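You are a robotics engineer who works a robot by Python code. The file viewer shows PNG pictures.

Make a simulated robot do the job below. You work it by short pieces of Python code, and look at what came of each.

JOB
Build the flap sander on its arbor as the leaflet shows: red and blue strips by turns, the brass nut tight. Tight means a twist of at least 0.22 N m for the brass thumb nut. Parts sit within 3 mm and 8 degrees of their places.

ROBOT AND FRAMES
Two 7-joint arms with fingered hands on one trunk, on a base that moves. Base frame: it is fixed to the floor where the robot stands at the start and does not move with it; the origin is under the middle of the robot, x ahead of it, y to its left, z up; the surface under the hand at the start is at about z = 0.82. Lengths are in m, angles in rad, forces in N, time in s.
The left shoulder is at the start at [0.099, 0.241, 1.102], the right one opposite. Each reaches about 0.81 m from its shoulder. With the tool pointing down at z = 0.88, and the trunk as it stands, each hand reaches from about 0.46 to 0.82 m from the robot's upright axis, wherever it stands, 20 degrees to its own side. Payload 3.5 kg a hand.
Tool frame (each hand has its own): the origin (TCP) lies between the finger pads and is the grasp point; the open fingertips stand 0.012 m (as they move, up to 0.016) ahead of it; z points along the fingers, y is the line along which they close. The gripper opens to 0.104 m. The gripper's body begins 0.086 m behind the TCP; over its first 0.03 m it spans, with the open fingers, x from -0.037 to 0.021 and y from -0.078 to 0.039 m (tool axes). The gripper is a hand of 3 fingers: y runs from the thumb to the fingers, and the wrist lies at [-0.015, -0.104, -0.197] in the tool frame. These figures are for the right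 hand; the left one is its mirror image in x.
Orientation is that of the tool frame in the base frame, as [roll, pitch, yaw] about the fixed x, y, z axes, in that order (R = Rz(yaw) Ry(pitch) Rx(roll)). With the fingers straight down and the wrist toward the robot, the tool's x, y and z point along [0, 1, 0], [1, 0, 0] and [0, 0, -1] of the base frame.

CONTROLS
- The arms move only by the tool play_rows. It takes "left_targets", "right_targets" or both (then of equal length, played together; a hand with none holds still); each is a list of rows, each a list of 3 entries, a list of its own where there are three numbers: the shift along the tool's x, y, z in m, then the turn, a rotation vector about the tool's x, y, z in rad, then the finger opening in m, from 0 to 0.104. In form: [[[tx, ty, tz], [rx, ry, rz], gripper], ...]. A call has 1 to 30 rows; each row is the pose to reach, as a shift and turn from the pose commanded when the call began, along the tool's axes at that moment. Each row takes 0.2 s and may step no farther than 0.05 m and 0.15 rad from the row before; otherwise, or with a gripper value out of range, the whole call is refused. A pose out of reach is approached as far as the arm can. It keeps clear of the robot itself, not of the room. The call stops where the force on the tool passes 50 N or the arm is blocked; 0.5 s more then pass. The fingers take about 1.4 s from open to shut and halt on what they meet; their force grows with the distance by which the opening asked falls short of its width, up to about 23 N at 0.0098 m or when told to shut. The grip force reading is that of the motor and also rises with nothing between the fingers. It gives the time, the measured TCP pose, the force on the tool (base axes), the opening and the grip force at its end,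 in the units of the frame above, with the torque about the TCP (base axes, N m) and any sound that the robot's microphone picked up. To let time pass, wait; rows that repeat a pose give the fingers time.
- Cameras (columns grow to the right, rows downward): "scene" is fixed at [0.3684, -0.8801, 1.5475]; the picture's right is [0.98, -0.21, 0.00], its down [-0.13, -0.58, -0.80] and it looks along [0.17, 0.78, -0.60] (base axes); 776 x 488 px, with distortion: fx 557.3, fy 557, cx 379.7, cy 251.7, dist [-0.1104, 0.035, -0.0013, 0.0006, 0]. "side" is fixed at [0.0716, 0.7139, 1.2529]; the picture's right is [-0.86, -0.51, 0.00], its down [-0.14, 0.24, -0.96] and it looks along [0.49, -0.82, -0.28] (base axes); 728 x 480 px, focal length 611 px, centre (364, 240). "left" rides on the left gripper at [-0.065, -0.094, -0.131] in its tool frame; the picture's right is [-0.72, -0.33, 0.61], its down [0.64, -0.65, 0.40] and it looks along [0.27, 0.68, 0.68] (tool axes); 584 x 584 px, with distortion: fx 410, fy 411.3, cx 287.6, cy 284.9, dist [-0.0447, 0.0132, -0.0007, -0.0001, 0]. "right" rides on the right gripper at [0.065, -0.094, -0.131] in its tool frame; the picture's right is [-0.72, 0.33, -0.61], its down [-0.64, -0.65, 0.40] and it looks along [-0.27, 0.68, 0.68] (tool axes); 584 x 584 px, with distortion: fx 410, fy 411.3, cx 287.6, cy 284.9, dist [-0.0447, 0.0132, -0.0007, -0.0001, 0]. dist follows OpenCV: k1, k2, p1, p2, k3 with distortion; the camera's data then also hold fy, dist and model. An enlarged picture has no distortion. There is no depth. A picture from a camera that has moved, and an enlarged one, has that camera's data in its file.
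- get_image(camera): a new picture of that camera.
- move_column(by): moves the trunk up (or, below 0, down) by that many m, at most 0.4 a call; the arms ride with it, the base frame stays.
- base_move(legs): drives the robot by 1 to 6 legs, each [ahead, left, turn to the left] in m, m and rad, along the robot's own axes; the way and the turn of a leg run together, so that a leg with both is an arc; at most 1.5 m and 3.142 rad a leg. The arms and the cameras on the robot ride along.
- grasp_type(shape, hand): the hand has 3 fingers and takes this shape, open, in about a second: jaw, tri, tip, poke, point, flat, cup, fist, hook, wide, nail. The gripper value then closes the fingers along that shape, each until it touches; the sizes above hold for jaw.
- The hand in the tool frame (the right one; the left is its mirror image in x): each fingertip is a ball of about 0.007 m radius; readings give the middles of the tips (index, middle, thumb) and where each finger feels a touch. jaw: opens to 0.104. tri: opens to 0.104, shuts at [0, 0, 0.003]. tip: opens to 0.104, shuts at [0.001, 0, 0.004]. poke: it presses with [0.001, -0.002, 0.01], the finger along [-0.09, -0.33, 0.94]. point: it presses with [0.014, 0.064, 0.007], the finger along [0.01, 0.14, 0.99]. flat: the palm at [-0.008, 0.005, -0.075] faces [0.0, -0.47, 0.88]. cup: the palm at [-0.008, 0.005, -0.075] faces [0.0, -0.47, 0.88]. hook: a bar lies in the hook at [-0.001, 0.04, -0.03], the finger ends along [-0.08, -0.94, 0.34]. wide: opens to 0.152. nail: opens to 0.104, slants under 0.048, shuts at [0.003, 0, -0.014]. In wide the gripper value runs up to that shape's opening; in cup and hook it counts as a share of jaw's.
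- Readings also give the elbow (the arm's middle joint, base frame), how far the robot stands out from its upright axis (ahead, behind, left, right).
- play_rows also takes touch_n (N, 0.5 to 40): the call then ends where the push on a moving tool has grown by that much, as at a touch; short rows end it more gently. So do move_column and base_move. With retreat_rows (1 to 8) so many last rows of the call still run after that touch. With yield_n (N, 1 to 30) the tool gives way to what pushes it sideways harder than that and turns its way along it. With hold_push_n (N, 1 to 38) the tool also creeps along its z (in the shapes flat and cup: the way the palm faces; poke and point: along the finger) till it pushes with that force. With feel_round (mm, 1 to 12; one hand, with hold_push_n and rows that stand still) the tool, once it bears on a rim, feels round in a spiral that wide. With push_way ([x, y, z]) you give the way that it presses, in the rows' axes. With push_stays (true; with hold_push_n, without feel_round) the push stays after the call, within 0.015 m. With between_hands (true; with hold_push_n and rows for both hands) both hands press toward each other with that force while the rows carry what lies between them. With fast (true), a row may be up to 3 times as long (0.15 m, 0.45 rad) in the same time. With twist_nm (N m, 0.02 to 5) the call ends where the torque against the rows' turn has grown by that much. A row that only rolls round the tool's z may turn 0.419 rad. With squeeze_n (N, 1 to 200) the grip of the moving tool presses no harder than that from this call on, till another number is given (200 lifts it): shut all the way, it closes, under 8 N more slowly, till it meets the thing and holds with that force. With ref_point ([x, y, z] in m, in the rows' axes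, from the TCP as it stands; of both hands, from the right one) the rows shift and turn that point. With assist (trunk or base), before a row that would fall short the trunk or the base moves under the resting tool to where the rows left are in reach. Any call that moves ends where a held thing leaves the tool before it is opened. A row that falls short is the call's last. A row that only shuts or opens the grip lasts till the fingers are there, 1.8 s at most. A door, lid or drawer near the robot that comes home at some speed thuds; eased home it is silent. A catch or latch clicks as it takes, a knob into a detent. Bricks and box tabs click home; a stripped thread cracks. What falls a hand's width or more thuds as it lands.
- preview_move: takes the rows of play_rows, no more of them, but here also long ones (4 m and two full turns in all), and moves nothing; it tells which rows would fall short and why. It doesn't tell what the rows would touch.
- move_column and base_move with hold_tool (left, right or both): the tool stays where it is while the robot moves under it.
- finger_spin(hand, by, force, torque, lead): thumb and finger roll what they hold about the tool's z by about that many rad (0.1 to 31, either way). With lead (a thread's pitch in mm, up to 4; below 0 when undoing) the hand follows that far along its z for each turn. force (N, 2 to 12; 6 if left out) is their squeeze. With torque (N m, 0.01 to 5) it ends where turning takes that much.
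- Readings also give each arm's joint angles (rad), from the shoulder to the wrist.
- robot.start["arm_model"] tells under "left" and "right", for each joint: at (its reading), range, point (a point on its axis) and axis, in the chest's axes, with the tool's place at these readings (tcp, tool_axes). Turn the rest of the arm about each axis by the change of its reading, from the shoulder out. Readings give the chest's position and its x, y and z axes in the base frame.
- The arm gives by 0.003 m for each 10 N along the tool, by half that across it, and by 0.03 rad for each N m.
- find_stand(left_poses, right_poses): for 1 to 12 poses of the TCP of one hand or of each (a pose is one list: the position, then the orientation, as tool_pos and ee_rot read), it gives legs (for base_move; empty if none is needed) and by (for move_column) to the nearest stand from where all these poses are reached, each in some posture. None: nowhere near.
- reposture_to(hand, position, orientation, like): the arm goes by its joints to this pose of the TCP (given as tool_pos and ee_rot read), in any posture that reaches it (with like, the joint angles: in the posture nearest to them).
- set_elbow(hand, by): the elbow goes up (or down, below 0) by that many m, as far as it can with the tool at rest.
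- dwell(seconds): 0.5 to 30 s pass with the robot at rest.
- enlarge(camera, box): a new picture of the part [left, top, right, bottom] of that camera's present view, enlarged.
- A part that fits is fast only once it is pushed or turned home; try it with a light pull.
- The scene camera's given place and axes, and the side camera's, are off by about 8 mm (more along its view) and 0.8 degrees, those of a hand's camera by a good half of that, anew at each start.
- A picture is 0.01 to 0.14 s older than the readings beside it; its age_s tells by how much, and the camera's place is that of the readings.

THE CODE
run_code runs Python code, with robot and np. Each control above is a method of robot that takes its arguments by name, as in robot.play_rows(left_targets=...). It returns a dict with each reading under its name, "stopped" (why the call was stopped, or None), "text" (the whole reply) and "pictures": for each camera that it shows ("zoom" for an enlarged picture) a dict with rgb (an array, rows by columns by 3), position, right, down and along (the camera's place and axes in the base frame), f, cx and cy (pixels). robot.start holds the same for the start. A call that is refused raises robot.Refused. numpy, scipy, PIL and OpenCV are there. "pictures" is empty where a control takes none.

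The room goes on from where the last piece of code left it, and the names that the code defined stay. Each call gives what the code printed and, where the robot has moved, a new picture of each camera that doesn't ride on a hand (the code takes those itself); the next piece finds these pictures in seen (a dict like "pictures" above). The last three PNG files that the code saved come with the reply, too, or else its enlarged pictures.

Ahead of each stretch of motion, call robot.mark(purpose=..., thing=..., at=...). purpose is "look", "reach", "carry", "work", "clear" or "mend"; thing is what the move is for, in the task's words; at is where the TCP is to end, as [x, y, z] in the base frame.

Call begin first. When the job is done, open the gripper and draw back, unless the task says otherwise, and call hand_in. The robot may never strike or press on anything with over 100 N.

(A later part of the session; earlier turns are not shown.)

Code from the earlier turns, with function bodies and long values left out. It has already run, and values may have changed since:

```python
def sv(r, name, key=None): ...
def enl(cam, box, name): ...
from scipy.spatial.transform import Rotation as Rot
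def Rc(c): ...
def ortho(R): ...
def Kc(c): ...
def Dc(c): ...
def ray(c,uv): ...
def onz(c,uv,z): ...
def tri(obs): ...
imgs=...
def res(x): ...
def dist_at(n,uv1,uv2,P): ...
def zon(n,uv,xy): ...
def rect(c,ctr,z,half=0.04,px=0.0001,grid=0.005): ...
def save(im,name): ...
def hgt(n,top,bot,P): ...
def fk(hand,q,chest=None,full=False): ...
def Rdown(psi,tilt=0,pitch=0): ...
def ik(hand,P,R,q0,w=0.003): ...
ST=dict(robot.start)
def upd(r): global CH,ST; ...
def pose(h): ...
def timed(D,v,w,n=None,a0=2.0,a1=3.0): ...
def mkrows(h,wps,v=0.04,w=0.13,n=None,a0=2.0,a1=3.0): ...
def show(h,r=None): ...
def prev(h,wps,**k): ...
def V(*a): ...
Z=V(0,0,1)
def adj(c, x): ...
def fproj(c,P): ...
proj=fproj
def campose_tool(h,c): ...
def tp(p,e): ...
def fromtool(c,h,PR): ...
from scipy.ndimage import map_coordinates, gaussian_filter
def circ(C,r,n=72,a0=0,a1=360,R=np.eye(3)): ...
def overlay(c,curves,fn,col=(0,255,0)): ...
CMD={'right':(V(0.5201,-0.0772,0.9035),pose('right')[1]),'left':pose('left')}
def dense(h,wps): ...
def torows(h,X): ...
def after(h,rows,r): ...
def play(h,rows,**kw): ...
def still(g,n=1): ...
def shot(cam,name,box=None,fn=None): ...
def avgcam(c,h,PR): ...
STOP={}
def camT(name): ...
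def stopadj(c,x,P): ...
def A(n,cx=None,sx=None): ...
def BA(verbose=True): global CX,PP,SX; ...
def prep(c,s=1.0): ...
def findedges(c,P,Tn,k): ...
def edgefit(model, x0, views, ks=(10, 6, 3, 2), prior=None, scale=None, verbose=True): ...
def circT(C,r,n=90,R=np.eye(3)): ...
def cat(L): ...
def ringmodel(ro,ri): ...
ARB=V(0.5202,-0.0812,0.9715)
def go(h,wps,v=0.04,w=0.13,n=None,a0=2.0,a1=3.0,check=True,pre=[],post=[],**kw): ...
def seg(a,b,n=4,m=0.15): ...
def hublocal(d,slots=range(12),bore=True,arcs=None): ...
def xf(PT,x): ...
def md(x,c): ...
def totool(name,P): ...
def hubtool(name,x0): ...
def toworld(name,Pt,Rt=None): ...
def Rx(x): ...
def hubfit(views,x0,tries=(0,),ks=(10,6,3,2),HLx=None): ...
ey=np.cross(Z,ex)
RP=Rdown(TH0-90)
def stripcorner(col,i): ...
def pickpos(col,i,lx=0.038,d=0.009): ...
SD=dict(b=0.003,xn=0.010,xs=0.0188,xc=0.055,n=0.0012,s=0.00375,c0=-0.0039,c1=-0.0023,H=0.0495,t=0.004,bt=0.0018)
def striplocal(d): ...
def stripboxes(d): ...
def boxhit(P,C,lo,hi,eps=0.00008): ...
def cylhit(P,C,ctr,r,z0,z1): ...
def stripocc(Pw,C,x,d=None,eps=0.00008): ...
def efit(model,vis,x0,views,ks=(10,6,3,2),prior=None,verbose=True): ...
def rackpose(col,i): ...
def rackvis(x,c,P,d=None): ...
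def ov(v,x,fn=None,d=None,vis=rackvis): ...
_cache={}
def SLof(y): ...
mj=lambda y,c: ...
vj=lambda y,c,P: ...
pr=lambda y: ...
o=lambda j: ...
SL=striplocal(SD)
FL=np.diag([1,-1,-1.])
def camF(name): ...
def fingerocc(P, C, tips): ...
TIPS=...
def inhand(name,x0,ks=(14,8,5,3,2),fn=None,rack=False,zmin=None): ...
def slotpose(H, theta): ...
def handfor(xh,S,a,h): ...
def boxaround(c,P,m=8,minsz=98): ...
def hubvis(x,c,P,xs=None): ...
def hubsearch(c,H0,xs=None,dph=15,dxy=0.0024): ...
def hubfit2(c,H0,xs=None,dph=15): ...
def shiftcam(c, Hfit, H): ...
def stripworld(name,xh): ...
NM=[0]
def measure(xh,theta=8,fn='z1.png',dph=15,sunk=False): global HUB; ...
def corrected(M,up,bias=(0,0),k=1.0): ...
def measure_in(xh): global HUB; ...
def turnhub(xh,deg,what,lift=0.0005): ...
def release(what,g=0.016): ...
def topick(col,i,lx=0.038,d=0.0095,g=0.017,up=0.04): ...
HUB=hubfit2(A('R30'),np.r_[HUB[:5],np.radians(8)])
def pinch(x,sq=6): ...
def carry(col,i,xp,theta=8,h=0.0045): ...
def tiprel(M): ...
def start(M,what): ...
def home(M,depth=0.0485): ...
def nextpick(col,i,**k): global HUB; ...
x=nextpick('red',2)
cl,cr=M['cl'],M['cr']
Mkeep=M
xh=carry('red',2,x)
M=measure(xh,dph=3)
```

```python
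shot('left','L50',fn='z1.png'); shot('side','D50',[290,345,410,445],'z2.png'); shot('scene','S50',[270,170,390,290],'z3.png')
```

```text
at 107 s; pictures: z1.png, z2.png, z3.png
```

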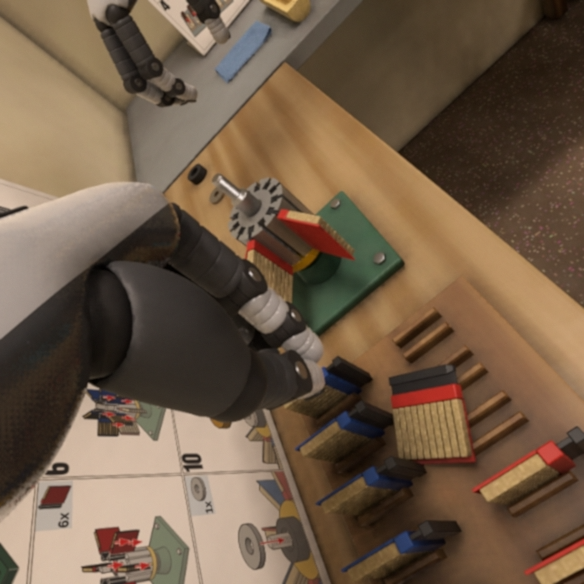

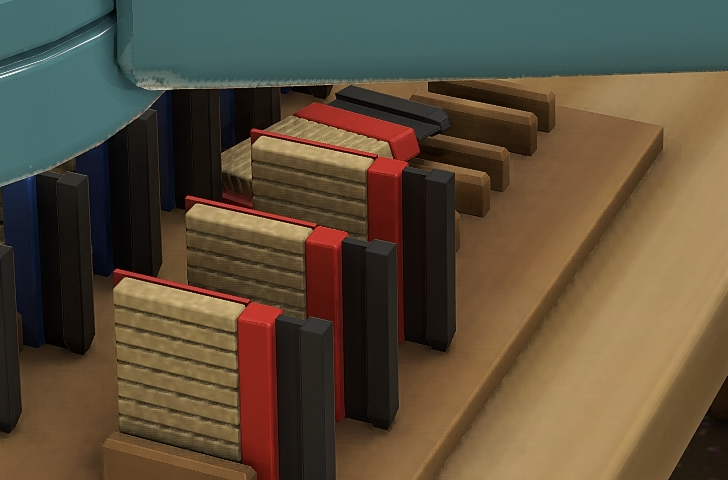

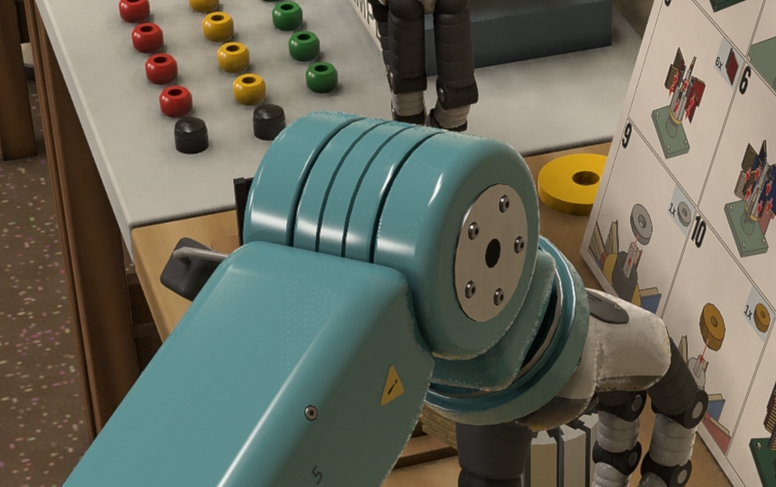

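```python
shot('left','L50b',[384,350,584,550],'z1.png'); shot('right','R50b',[0,0,130,130],'z2.png'); shot('right','R50',fn='z3.png')
print(ST['text'])
```

```text
time_s: 107.3
left_tool_pos: [0.4921, 0.0982, 0.9797]
left_ee_rot: [3.139, 0.006, 0.133]
left_wrist_force: [0.1, -1.0, -0.2]
left_moment: [0.02, 0.01, 0.0]
left_width: 0.0
left_gripper_force: 6.5
left_shape: jaw
left_fingertips: [[-0.0058, 0.006, 0.0053], [0.0109, 0.0042, 0.0045], [0.0002, -0.0061, 0.0032]]
left_joint angles: [1.754, 0.744, -1.286, 1.805, 1.848, -1.225, -0.386]
left_elbow: [0.3413, 0.4247, 1.1063]
right_tool_pos: [0.4978, -0.2396, 0.9874]
right_ee_rot: [-3.141, 0.005, 2.27]
right_wrist_force: [0.6, 0.0, 0.2]
right_moment: [-0.04, -0.01, -0.03]
right_width: 0.0562
right_gripper_force: 0.0
right_shape: jaw
right_fingertips: [[0.0063, 0.0356, 0.0038], [-0.0104, 0.0362, 0.0036], [-0.0001, -0.0365, 0.0031]]
right_joint angles: [1.655, 1.166, -1.133, 2.059, 1.545, -1.241, 0.197]
right_elbow: [0.2399, -0.5062, 1.0964]
left joints allow a turn about the tool's z of: [2.443, -3.665]
trunk travel left (down, up): [-0.202, 0.553]
robot x, y, heading: [0.0033, -0.0, 0.002]
stands out: [0.564, 0.24, 0.496, 0.578]
chest position: [0.0773, 0.0011, 1.1088]
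chest axes: [[0.9762, 0.0, -0.2171], [-0.0002, 1.0, -0.001], [0.2171, 0.001, 0.9762]]
stopped in row 7 (left hand): the held thing left the tool; the commanded pose is now the measured one
at 107 s; pictures: z1.png, z2.png, z3.png
```

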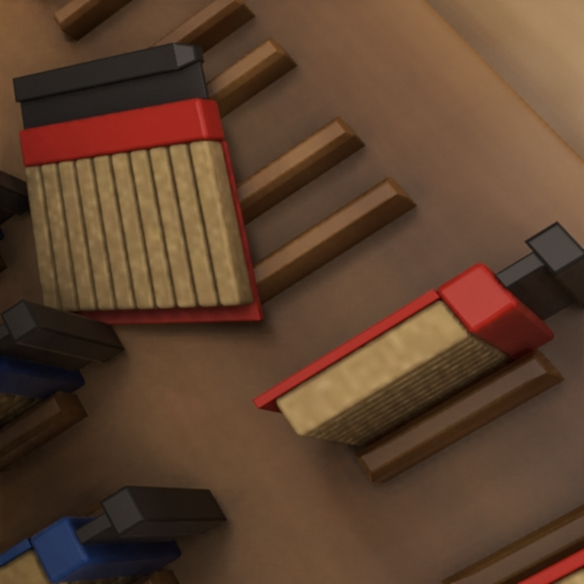

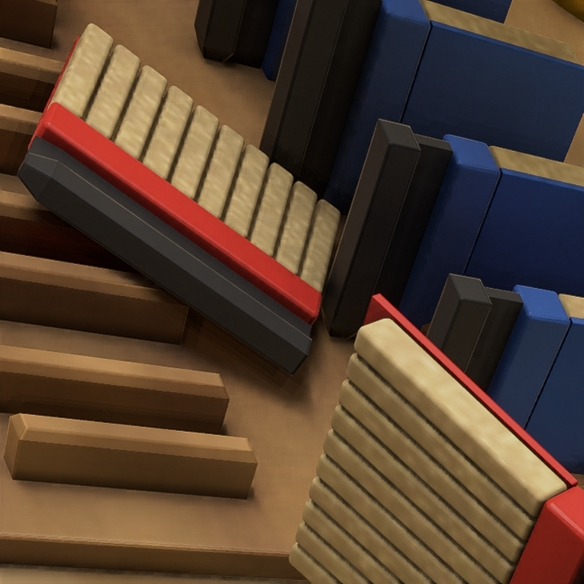

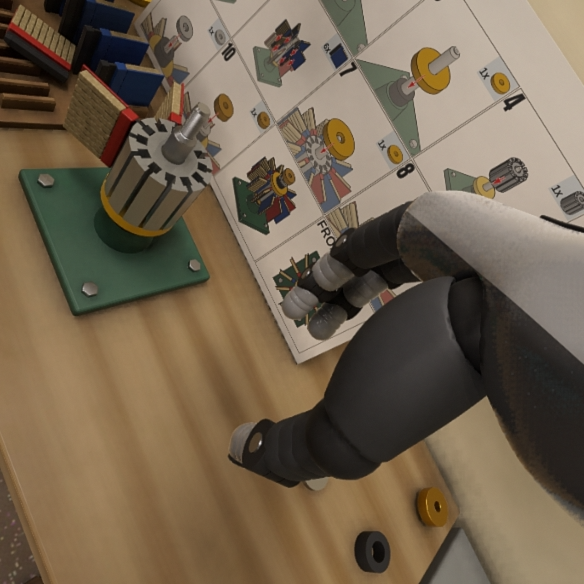

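```python
# tie both hand cameras to the hub, which both see now
Hr=hubfit2(A('M%drh'%NM[0]),HUB,None,3); Hl=hubfit2(A('M%dlh'%NM[0]),Hr,None,3)
HW=np.r_[0.5196,-0.0809,0.9288,0,0,Hr[5]]
cl=shiftcam(A('L50b'),Hl,HW); cr=shiftcam(A('R50b'),Hr,HW); cd=A('D50')
pts=[((0.055,-0.003,-0.0495),(262,320),(78,38)),((-0.003,0.003,0),(14,78),(303,362)),((0,0,-0.0495),(195,55),(24,168)),((0.0186,0.0039,0),(24,165),(322,295)),((0.0515,0.0039,-0.0495),(243,303),(92,24))]
W=[];Lc=[]
for l,a,b in pts:
    p,e=tri([(cl,V(*a)),(cr,V(*b))]); print(p,e); W.append(p); Lc.append(l)
W=np.array(W);Lc=np.array(Lc); Rf,_=Rot.align_vectors(W-W.mean(0),Lc-Lc.mean(0)); Rf=Rf.as_matrix(); Pf=W.mean(0)-Rf@Lc.mean(0)
def tox(P,R):
    z=R[:,2]; ax=np.cross(Z,z); n=np.linalg.norm(ax); rv=ax/max(n,1e-12)*np.arctan2(n,z[2]); Q=Rot.from_rotvec(rv).as_matrix().T@R
    return np.r_[P,rv[:2],np.arctan2(Q[1,0],Q[0,0])]
freevis=lambda x,c,P:~stripocc(P,c['position'],x)
xf3=efit(lambda x,c:xf(SL,x),freevis,tox(Pf,Rf),[cl,cr],ks=(12,8,5,3,2))
print(xf3[:3]); print(Rx(xf3))
save(np.hstack([ov(cl,xf3,None,None,freevis),ov(cr,xf3,None,None,freevis)]),'z1.png')
for l in[(-0.003,0,0),(-0.003,0,-0.0495),(0.055,-0.004,0),(0.055,-0.004,-0.0495),(0.014,-0.004,0),(0.014,-0.004,-0.0495)]: print(l,xf3[:3]+Rx(xf3)@l)
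for i in range(6): print('blue bead',rackpose('blue',i)[:3],'red bead',rackpose('red',i)[:3],'red end',stripcorner('red',i))
```

```text
fit {'n': 275, 'vis': 304, 'good': 274, 'med': 0.06}
   fit {'n': 190, 'vis': 303, 'good': 190, 'med': 0.2}
[0.4723 0.1324 0.8418] [array([ 1.2, -0.3]), array([1.4, 0.3])]
[0.4996 0.0604 0.8415] [array([ 2.6, -0.8]), array([3.9, 0.2])]
[0.4555 0.0808 0.8512] [array([ 3.5, -1.2]), array([5.3, 1.1])]
[0.5069 0.081  0.8408] [array([ 1.2, -0.3]), array([1.7, 0.1])]
[0.4731 0.1294 0.848 ] [array([-0.1,  0. ]), array([-0.1, -0. ])]
   fit {'n': 115, 'vis': 286, 'good': 108, 'med': 0.28}
[0.4992 0.0635 0.8399]
[[ 0.3437  0.2576  0.903 ]
 [ 0.9338  0.008  -0.3577]
 [-0.0994  0.9662 -0.2378]]
(-0.003, 0, 0) [0.4981 0.0607 0.8402]
(-0.003, 0, -0.0495) [0.4534 0.0784 0.8519]
(0.055, -0.004, 0) [0.517  0.1148 0.8305]
(0.055, -0.004, -0.0495) [0.4723 0.1325 0.8423]
(0.014, -0.004, 0) [0.5029 0.0765 0.8346]
(0.014, -0.004, -0.0495) [0.4582 0.0943 0.8464]
blue bead [0.5181 0.0471 0.8787] red bead [0.4331 0.0353 0.8787] red end [0.488  0.0397 0.8787]
blue bead [0.5127 0.0837 0.8787] red bead [0.4278 0.0717 0.8787] red end [0.4828 0.0762 0.8787]
blue bead [0.5073 0.1204 0.8787] red bead [0.4226 0.1082 0.8787] red end [0.4776 0.1126 0.8787]
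blue bead [0.5019 0.157  0.8787] red bead [0.4174 0.1446 0.8787] red end [0.4723 0.149  0.8787]
blue bead [0.4966 0.1937 0.8787] red bead [0.4122 0.181  0.8787] red end [0.4671 0.1855 0.8787]
blue bead [0.4912 0.2304 0.8787] red bead [0.4069 0.2175 0.8787] red end [0.4619 0.2219 0.8787]
at 107 s; pictures: z1.png
```

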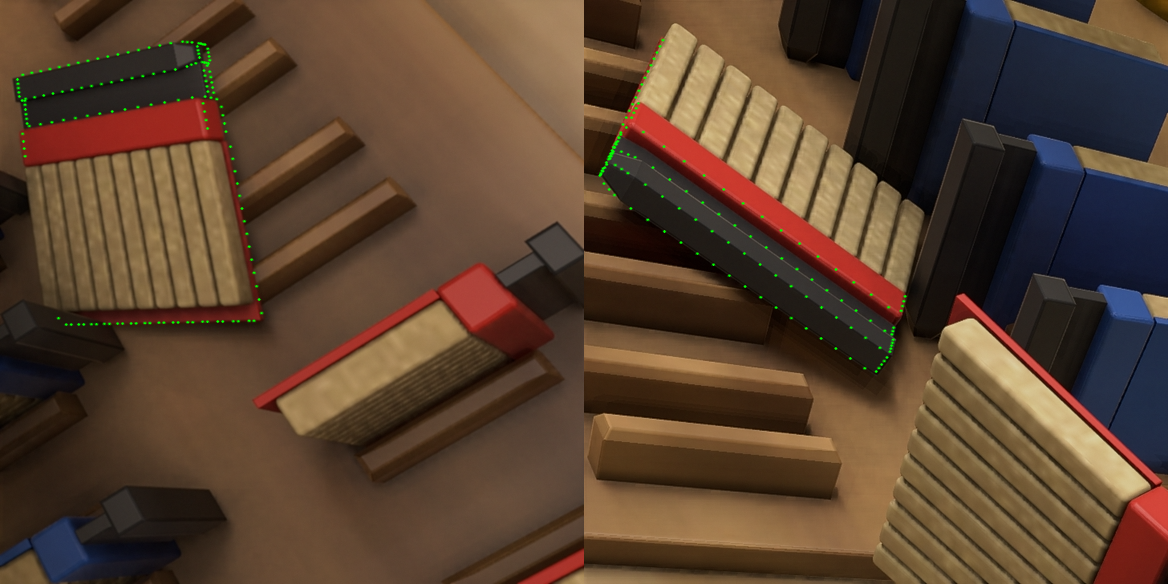

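```python
cl_,cr_=Mkeep['cl'],Mkeep['cr']; Rt=Mkeep['Rt']
for nm,a,b in (('index DIP',(153,153),(433,268)),('index PIP',(27,20),(547,204)),('thumb IP',(196,398),(400,25))):
    p,e=tri([(cl_,V(*a)),(cr_,V(*b))]); print(nm,np.round(Rt.T@(p-Mkeep['Pt'])*1000,1),e)
d=np.linalg.norm(cr_['position']-Mkeep['Pt']); print('mm/px',1000*d/cr_['f'])
```

```text
index DIP [-14.3  17.8  -9.3] [array([-1.1,  0. ]), array([-1.,  0.])]
index PIP [-16.6  26.7 -32.8] [array([-2.3, -0. ]), array([-2.2,  0.2])]
thumb IP [ -9.4 -19.9 -16.3] [array([-0.5,  0. ]), array([-0.4, -0. ])]
mm/px 0.16164508429326785
at 107 s; pictures: none, as the robot has not moved
```

```python
HUBC=V(0.5186,-0.0819,0.9285); AXL=V(0.5188,-0.0817)
def pinch(x,sq=3.5):
    dy=np.clip(x[1]+0.0004,-0.002,0.002)
    play('left',[[[0,-dy,0],[0,0,0],0.0]]*4,squeeze_n=sq); print('  ',ST['left_fingertips'],ST.get('left_touch'))
    if ST['left_gripper_force']<0.6*sq: play('left',still(0.0,2)); print('  ',ST['left_fingertips'],ST.get('left_touch'))
    assert ST['left_gripper_force']>0.5*sq, 'no grip'
def gripped(xp,rack=True):
    NM[0]+=1; n='G%d'%NM[0]; shot('left',n,[230,250,430,450])
    x0=xp.copy(); x0[1]=-0.0012; x0[3:]=np.radians([0.3,-0.3,2.0]); return inhand(n,x0,rack=rack,fn='z3.png')[0]
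def carry(col,i,xg,theta=8,h=0.005,v=0.026):
    xt=xg.copy(); xt[2]-=0.0003
    a,S=slotpose(np.r_[HUBC,0,0,HUB[5]],theta); T,R=handfor(xt,S,a,h)
    robot.mark(purpose='carry',thing='%s strip %d'%(col,i+1),at=(T-0.054*Z).tolist())
    P,Rp=CMD['left']; zt=T[2]+0.018
    via=V(0.572,max(0.02,0.35*P[1]),zt+0.003)
    r=go('left',[(P+0.045*Z,Rp),(V(P[0]+0.15*(via[0]-P[0]),P[1]-0.1*(P[1]-via[1]),zt-0.012),Rp),(via,R),(T+0.015*Z+0.004*ey,R),(T,R)],v=v,a0=5,a1=5)
    print('  ',ST['left_fingertips'],ST.get('left_touch'))
    assert not r['stopped'], r['stopped']
    return xt
T=pickpos('red',3,0.038,0.0135)-0.0003*ey
robot.mark(purpose='reach',thing='red strip 4',at=T.tolist())
go('left',[(V(0.465,0.135,0.965),RP,0.017),(T+0.05*Z,RP),(T+0.025*Z,RP),(T,RP)],v=0.026,a1=5)
print('  ',ST['left_fingertips'],ST.get('left_touch'))
shot('left','L60',[230,250,430,450]); x,_=inhand('L60',np.r_[-0.038,0.0007,0.0105,0,0,0],rack=True,fn='z2.png')
pinch(x); xg=gripped(x)
```

```text
left t 109.6 P [0.4567 0.1465 0.8672] psi -81.81 z [-0.0036 -0.0031 -1.    ] F [0.0, 0.4, 0.4] M [0.02, -0.01, 0.01] w 0.0176 gf 0.1 stop: None
   read-cmd mm [ 1.6 -2.7 -1.5] mrad [-3.1  3.6 -1. ] sound []
   [[-0.0063, 0.017, 0.0039], [0.0112, 0.0147, 0.0041], [0.0005, -0.0159, 0.0031]] None
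   fit {'n': 47, 'vis': 139, 'good': 39, 'med': 0.18}
   in hand mm [-38.69   0.88   9.81] deg [2.48 0.27 0.38]
left t 110.8 P [0.4565 0.1492 0.8672] psi -81.81 z [-0.0036 -0.0031 -1.    ] F [0.4, -0.2, 0.7] M [-0.03, -0.04, 0.0] w 0.0041 gf 3.3 stop: None
   read-cmd mm [ 1.6 -1.2 -1.5] mrad [-3.1  3.6 -1. ] sound []
   [[-0.0055, 0.0078, 0.0042], [0.0108, 0.0076, 0.0044], [-0.0001, -0.011, 0.003]] [[-0.0072, 0.003, 0.0036], [0.0107, 0.0024, 0.004], [0.0, -0.0047, 0.0031]]
   fit {'n': 79, 'vis': 136, 'good': 77, 'med': 0.13}
   in hand mm [-38.6   -1.02  10.01] deg [ 1.73 -0.1   3.09]
at 111 s; pictures: scene, side, z2.png, z3.png
```

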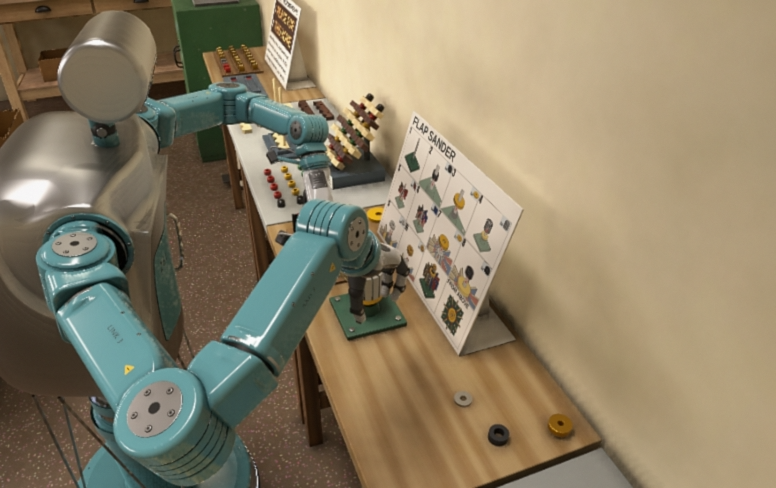

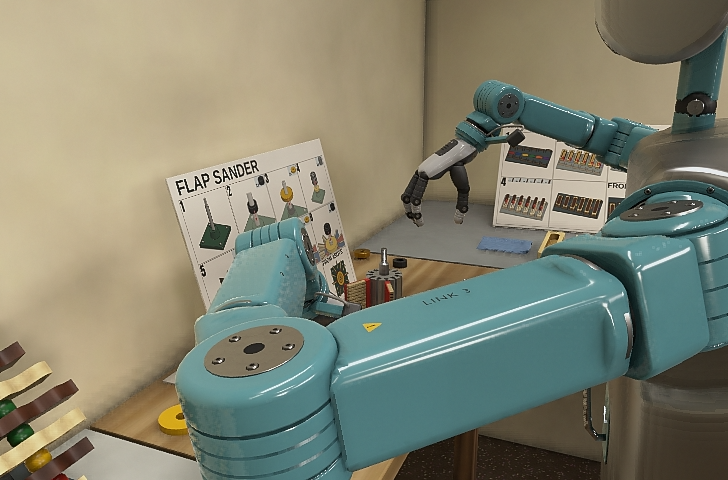

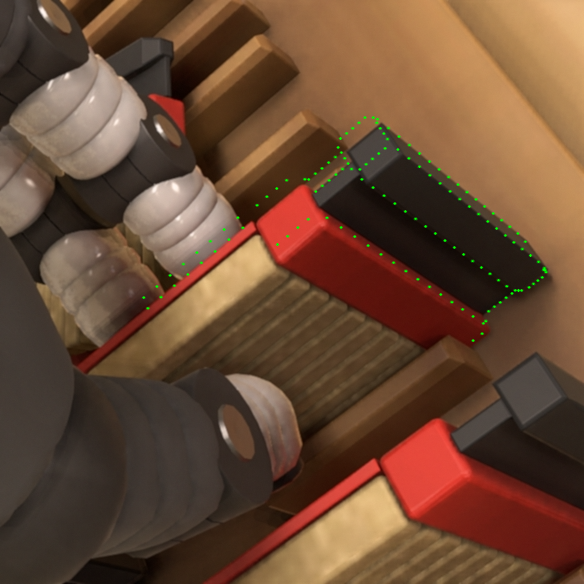

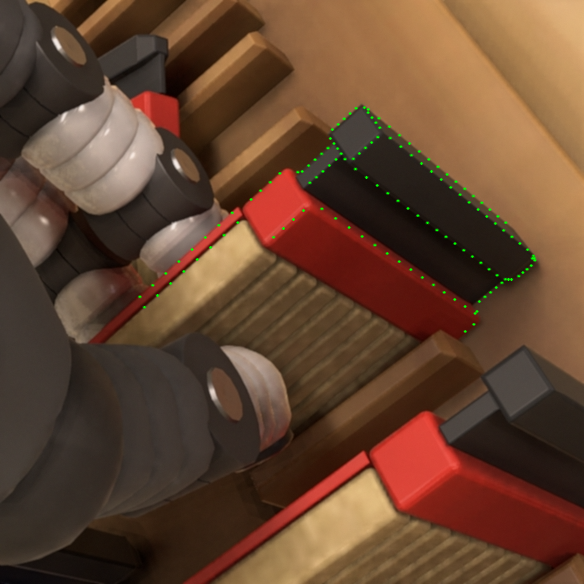

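```python
CMD['left']=(CMD['left'][0]+V(0.0012,-0.0015,-0.0006),CMD['left'][1])
robot.mark(purpose='carry',thing='red strip 4',at=[0.578,-0.073,0.92])
P,Rp=CMD['left']
go('left',[(P+0.025*Z,Rp)],n=5,a0=4,a1=1,check=False)
print('  ',ST['left_fingertips'],ST.get('left_touch'))
NM[0]+=1; n='G%d'%NM[0]; shot('left',n,[230,250,430,450]); xg,_=inhand(n,xg,fn='z3.png')
```

```text
left t 112.2 P [0.4553 0.1488 0.8915] psi -81.81 z [-0.0036 -0.0031 -1.    ] F [-0.3, 0.0, 1.3] M [0.0, -0.02, -0.01] w 0.0023 gf 3.4 stop: None
   read-cmd mm [-0.8 -0.1 -1.6] mrad [-3.1  3.6 -1. ] sound []
   [[-0.0056, 0.0085, 0.0041], [0.0108, 0.0076, 0.0044], [-0.0001, -0.011, 0.003]] [[-0.0062, 0.0026, 0.0032], [0.0105, 0.0026, 0.0037], [0.0009, -0.0052, 0.0032]]
   fit {'n': 58, 'vis': 139, 'good': 53, 'med': 0.4}
   in hand mm [-38.7   -2.31   9.13] deg [ 1.19 -1.01  4.98]
at 112 s; pictures: scene, side, z3.png
```

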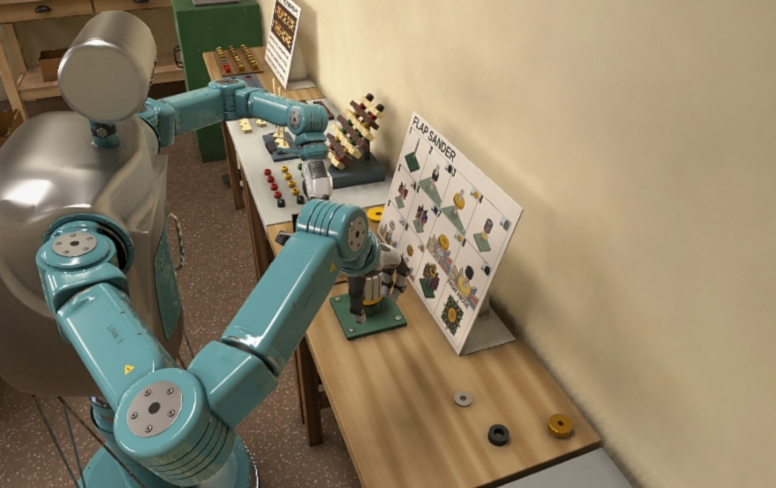

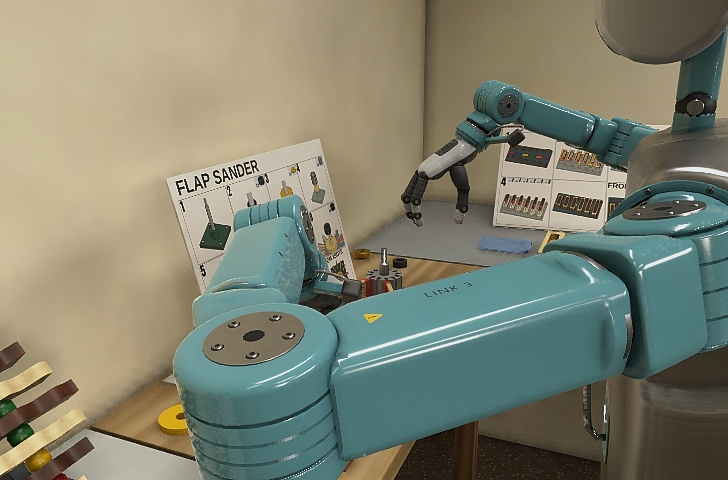

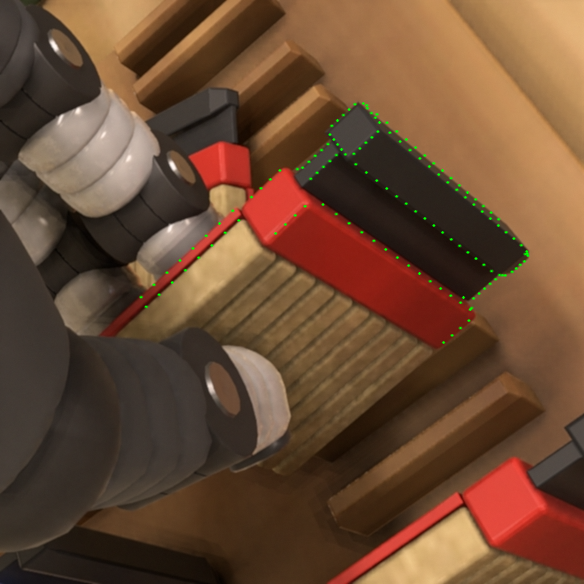

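```python
def carry(col,i,xg,theta=8,h=0.005,v=0.026,up=0.045,a0=5):
    xt=xg.copy(); xt[2]-=0.0003
    a,S=slotpose(np.r_[HUBC,0,0,HUB[5]],theta); T,R=handfor(xt,S,a,h)
    robot.mark(purpose='carry',thing='%s strip %d'%(col,i+1),at=(T-0.054*Z).tolist())
    P,Rp=CMD['left']; zt=T[2]+0.018
    via=V(0.572,max(0.02,0.35*P[1]),zt+0.003)
    r=go('left',[(P+up*Z,Rp),(V(P[0]+0.15*(via[0]-P[0]),P[1]-0.1*(P[1]-via[1]),zt-0.012),Rp),(via,R),(T+0.015*Z+0.004*ey,R),(T,R)],v=v,a0=a0,a1=5)
    print('  ',ST['left_fingertips'],ST.get('left_touch'))
    assert not r['stopped'], r['stopped']
    return xt
xh=carry('red',3,xg,up=0.03,a0=3)
M=measure(xh,dph=3); print('Pt-cmd',M['Pt']-CMD['left'][0])
```

```text
left t 116.1 P [ 0.5794 -0.0746  0.9728] psi -87.11 z [-0.0147 -0.0254 -0.9996] F [0.8, 0.1, 0.1] M [0.0, -0.01, 0.02] w 0.0027 gf 3.5 stop: None
   read-cmd mm [ 1.5  0.7 -0.7] mrad [-3.7 -1.8  5. ] sound []
   [[-0.0056, 0.0085, 0.0041], [0.0108, 0.0076, 0.0044], [0.0005, -0.0115, 0.0033]] [[-0.0056, 0.0036, 0.0041], [0.0104, 0.0016, 0.0044], [0.0009, -0.0046, 0.0033]]
   fit {'n': 62, 'vis': 139, 'good': 59, 'med': 0.33}
   in hand mm [-37.76  -3.85   7.02] deg [ 2.53 -0.73  4.1 ]
   fit {'n': 264, 'vis': 291, 'good': 263, 'med': 0.06}
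   fit {'n': 189, 'vis': 290, 'good': 189, 'med': 0.27}
   hub R [521.21 -81.82 928.46] [-0.03  0.04  7.61]  L [518.56 -82.56 929.19] [ 0.03 -0.01  7.81]
   fit {'n': 80, 'vis': 319, 'good': 71, 'med': 0.31}
   mono tip-slot (radial,tang,up) mm [ 1.75 -0.19  2.87] rot deg [ 1.12  0.17 -0.84]
   stereo tip-slot (radial,tang,up) mm [ 1.79 -0.14  2.92] rot deg [ 1.14  0.16 -0.89]
Pt-cmd [ 0.0037  0.0007 -0.0004]
at 116 s; pictures: scene, side, z1.png
```

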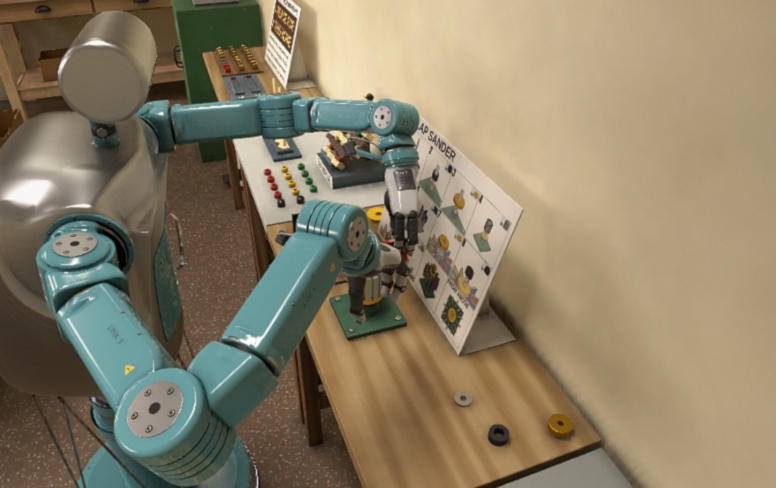

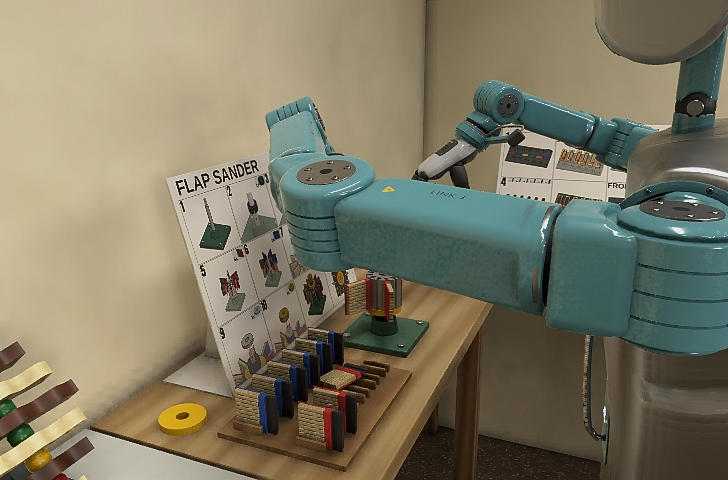

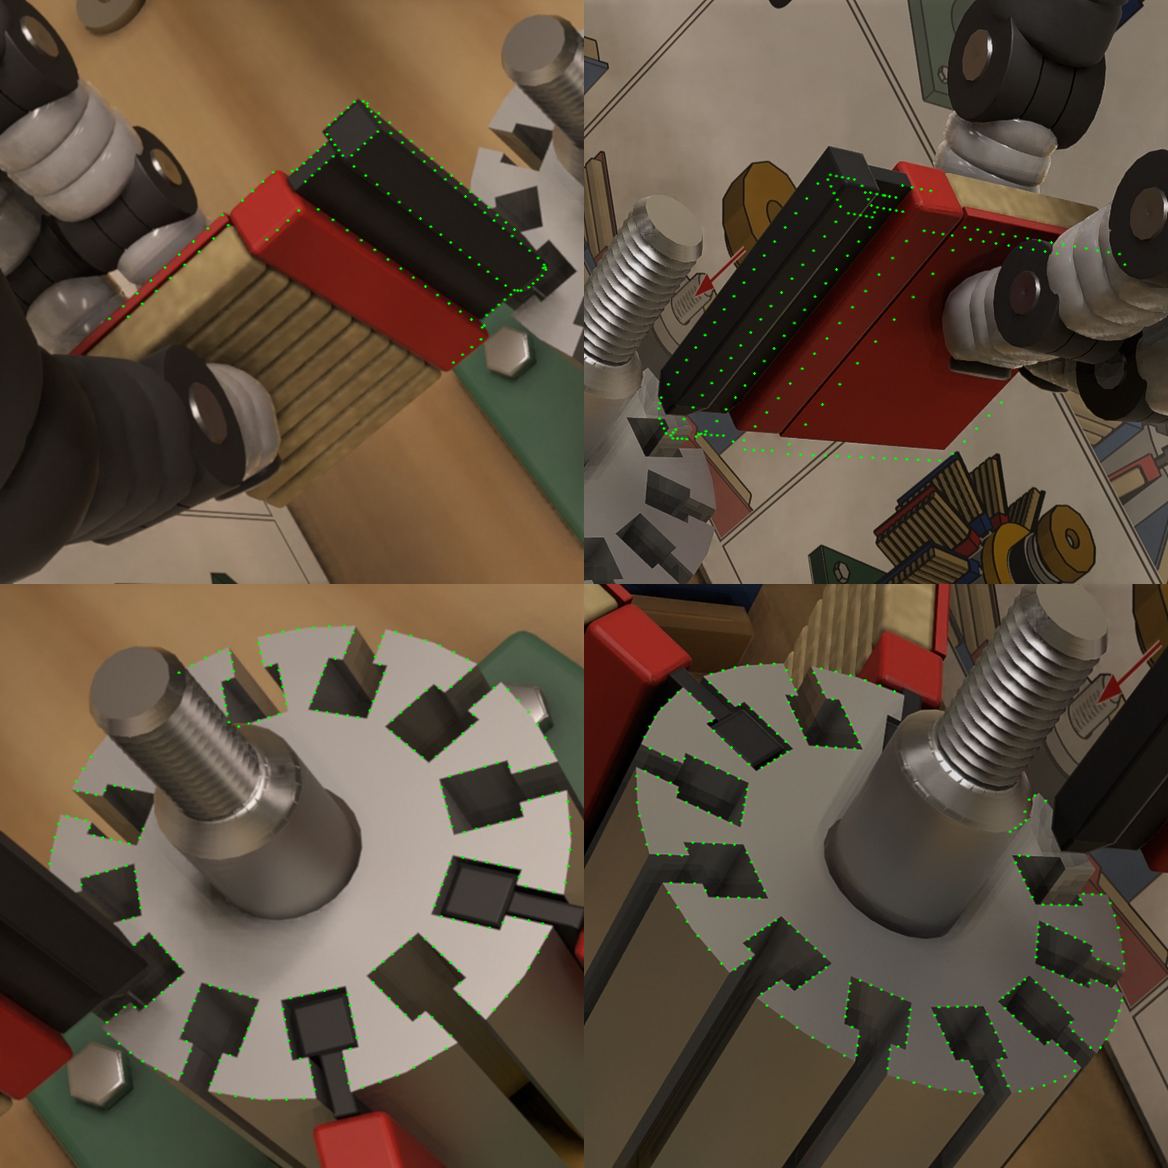

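```python
def gmag(c,s=2.0):
    if ('_gm',s) not in c:
        G=prep(c); c[('_gm',s)]=gaussian_filter(np.minimum(np.sqrt(sum(np.gradient(g,axis=0)**2+np.gradient(g,axis=1)**2 for g in G)),0.03),s)
    return c[('_gm',s)]
def score(c,P,s=2.0):
    uv=proj(c,P); return map_coordinates(gmag(c,s),[uv[:,1],uv[:,0]],order=1,mode='constant').mean()
def measure(xh,theta=8,fn='z1.png',dph=15):
    global HUB
    NM[0]+=1; n='M%d'%NM[0]
    shot('left',n+'l'); shot('right',n+'r'); STOP[n+'r']=('r',67.3)
    xs=stripworld(n+'l',xh); HP=circ(HUB[:3],0.029,24); SP=xf(SL,xs)[0]
    for cam,k in(('left','l'),('right','r')):
        c=A(n+k); shot(cam,n+k+'h',boxaround(c,HP)); shot(cam,n+k+'s',boxaround(c,SP,12))
        if k=='r': STOP[n+'rh']=STOP[n+'rs']=('r',67.3)
    xh2,im0=inhand(n+'ls',xh,ks=(14,8,5,3,2)); xs=stripworld(n+'ls',xh2)
    Hr=hubfit2(A(n+'rh'),HUB,xs,dph); Hl=hubfit2(A(n+'lh'),Hr,xs,3)
    HUB=np.r_[HW[:3],0,0,Hr[5]]
    cl=shiftcam(A(n+'ls'),Hl,HUB); cr=shiftcam(A(n+'rs'),Hr,HUB)
    Rz=Rot.from_rotvec([0,0,HUB[5]-Hl[5]]).as_matrix(); xm=xs.copy(); xm[:3]=HUB[:3]+Rz@(xs[:3]-Hl[:3]); xm[5]+=HUB[5]-Hl[5]
    Pt=xm[:3]-Rx(xm)@Rx(xh2).T@xh2[:3]; Rt=Rx(xm)@Rx(xh2).T
    def vis(x,c,P):
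        C=c['position']; m=~stripocc(P,C,x)&~fingerocc((P-Pt)@Rt,(C-Pt)@Rt,TIPS)&~cylhit(P,C,ARB,0.0083,0.92,0.947)&~cylhit(P,C,ARB,0.0053,0.94,0.9725)
        return m&(P[:,2]>HUB[2]+0.0003)
    P=xf(SL,xm)[0]; m=vis(xm,cr,P); u=P.mean(0)-cl['position']; u/=np.linalg.norm(u)
    ss=np.arange(-0.006,0.006,0.0002); sc=[score(cr,P[m]+s*u,3.0) for s in ss]; s0=ss[np.argmax(sc)]
    best=None
    for s in (s0,s0-0.0008,s0+0.0008):
        x0=xm.copy(); x0[:3]+=s*u
        x=efit(lambda x,c:xf(SL,x),vis,x0,[cl,cr],ks=(12,8,5,3,2),prior=lambda y:np.r_[(y[:3]-x0[:3])/0.002,(y[3:]-x0[3:])/0.03],verbose=False)
        if best is None or efit.q['good']>best[1]['good']: best=(x,efit.q)
        if efit.q['good']>0.45*efit.q['vis']: break
    x,q=best; print('   stereo',q,'depth shift',round(s0*1000,1),'hub phase',round(np.degrees(HUB[5]),2))
    xh3=tox(Rt.T@(x[:3]-Pt),Rt.T@Rx(x))
    a,S=slotpose(HUB,theta)
    Mm=dict(x=x,xm=xm,xh=xh3,a=a,S=S,Pt=Pt,Rt=Rt@FL,Hl=Hl,n=n,cl=cl,cr=cr,vis=vis,q=q)
    t,r=tiprel(Mm); print('   TIP',np.round(t,2),'ROT',np.round(r,2),'in hand',np.round(xh3[:3]*1000,1),np.round(np.degrees(xh3[3:]),1),'hub in cmd',np.round(1000*(HUB[:3]-(Pt-CMD['left'][0])),1))
    if fn: save(np.hstack([ov(cl,x,None,None,vis),ov(cr,x,None,None,vis)]),fn)
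    return Mm
M=measure(xh,dph=3)
```

```text
fit {'n': 43, 'vis': 139, 'good': 36, 'med': 0.47}
   in hand mm [-37.75  -3.62   7.55] deg [ 2.38 -0.6   6.52]
   fit {'n': 260, 'vis': 291, 'good': 259, 'med': 0.06}
   fit {'n': 176, 'vis': 289, 'good': 175, 'med': 0.26}
   stereo {'n': 157, 'vis': 322, 'good': 148, 'med': 0.3} depth shift -2.8 hub phase 7.6
   TIP [1.13 1.8  5.42] ROT [ 0.83  0.99 -2.05] in hand [-37.9  -1.7   9.6] [2.2 0.  2.9] hub in cmd [517.6 -82.6 928.8]
at 116 s; pictures: z1.png
```

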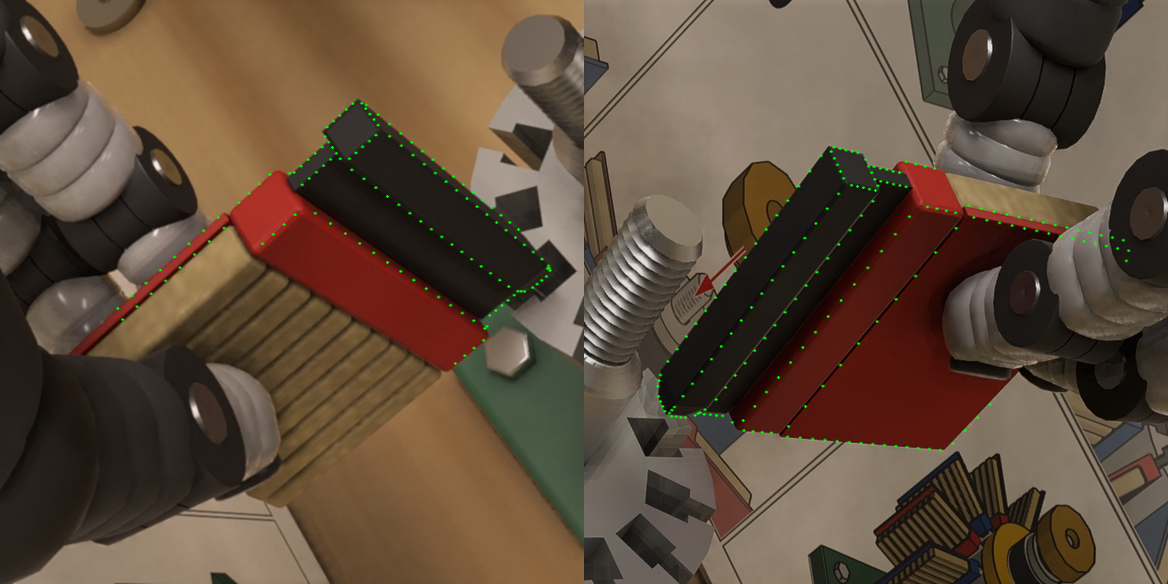

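```python
free=['b','xn','xs','xc','n','s','c0','c1','H','t','bt']; nf=len(free); _cache.clear()
y0=np.r_[[SD[k] for k in free],M['x']]
y=efit(lambda y,c:xf(SLof(y)[0],y[nf:]),lambda y,c,P:M['vis'](y[nf:],c,P),y0,[M['cl'],M['cr']],ks=(6,5,4,3,2),prior=lambda y:(y[:nf]-y0[:nf])/0.0005)
print(dict(zip(free,np.round(y[:nf]*1000,2).tolist())),(y[nf:]-M['x'])*1000)
d=SLof(y)[1]
shot('left','L61',[375,305,445,375]); c=A('L61'); c=shiftcam(c,M['Hl'],HUB)
im=ov(c,y[nf:],None,d,M['vis']); im0=(255*(c['rgb']/255.)**0.6).astype(np.uint8)
save(np.hstack([im,im0]),'z2.png')
```

```text
fit {'n': 198, 'vis': 321, 'good': 192, 'med': 0.16}
{'b': 3.01, 'xn': 9.06, 'xs': 18.3, 'xc': 54.85, 'n': 1.15, 's': 3.82, 'c0': -4.02, 'c1': -1.9, 'H': 49.94, 't': 3.9, 'bt': 1.82} [-0.0322 -0.0388  0.0231  2.5374 -2.2591  4.5637]
at 116 s; pictures: z2.png
```

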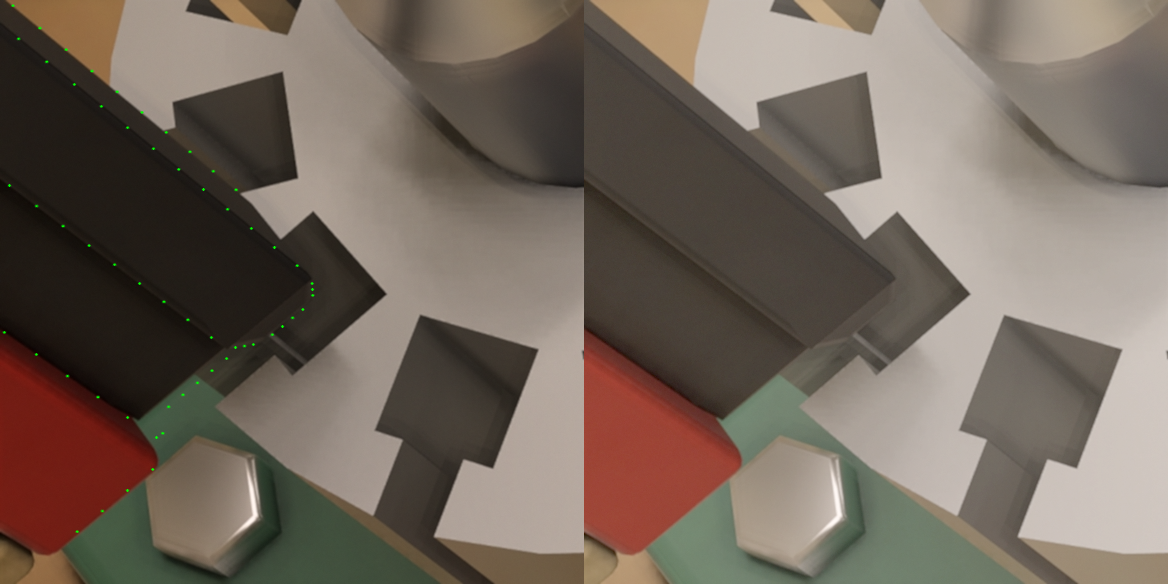

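```python
SD.update(dict(b=0.003,xn=0.0092,xs=0.0184,xc=0.0549,n=0.00116,s=0.00385,c0=-0.00402,c1=-0.002,H=0.0499,t=0.0039,bt=0.00182))
def striplocal2(d):
    P,T=striplocal(d); m=(np.abs(P[:,2]+d['H'])<1e-6)&(np.abs(np.abs(P[:,1])-d['n'])<1e-6)&(P[:,0]>d['b']); return P[~m],T[~m]
SL=striplocal2(SD)
M['x']=y[nf:]
M=start(M,'red strip 4')
home(M,0.046)
shot('right','R62',[95,75,275,255],'z2.png'); shot('left','L62',[260,220,460,420],'z3.png')
```

```text
left t 117.6 P [ 0.576  -0.0763  0.9578] psi -85.86 z [-0.0043 -0.037  -0.9993] F [-0.3, 0.0, -0.7] M [0.0, -0.03, -0.03] w 0.003 gf 4.0 stop: None
   read-cmd mm [-0.3 -0.4 -0.6] mrad [-3.4  1.8  2.1] sound []
   fit {'n': 67, 'vis': 133, 'good': 65, 'med': 0.25}
   in hand mm [-37.96  -2.17   8.43] deg [ 1.44 -1.33  3.52]
   fit {'n': 253, 'vis': 272, 'good': 253, 'med': 0.07}
   fit {'n': 173, 'vis': 274, 'good': 171, 'med': 0.25}
   stereo {'n': 134, 'vis': 233, 'good': 128, 'med': 0.19} depth shift -1.0 hub phase 7.6
   TIP [ -0.3   -0.25 -11.13] ROT [ 0.27 -0.62 -0.36] in hand [-38.   -1.7   9.1] [ 2.4 -1.   3.3] hub in cmd [518.4 -82.  929. ]
left t 119.8 P [ 0.5771 -0.0755  0.9226] psi -85.86 z [-0.0043 -0.037  -0.9993] F [-0.1, -0.1, -0.1] M [0.01, 0.0, -0.03] w 0.0033 gf 3.4 stop: None
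   read-cmd mm [ 0.4 -0.2 -0.7] mrad [-0.4 -3.2 -1. ] sound []
   [[-0.0056, 0.0085, 0.0041], [0.0108, 0.0076, 0.0044], [0.0005, -0.0115, 0.0033]] [[-0.006, 0.0023, 0.004], [0.0108, 0.0016, 0.0039], [0.0012, -0.0053, 0.0029]]
at 120 s; pictures: scene, side, z1.png, z2.png, z3.png
```

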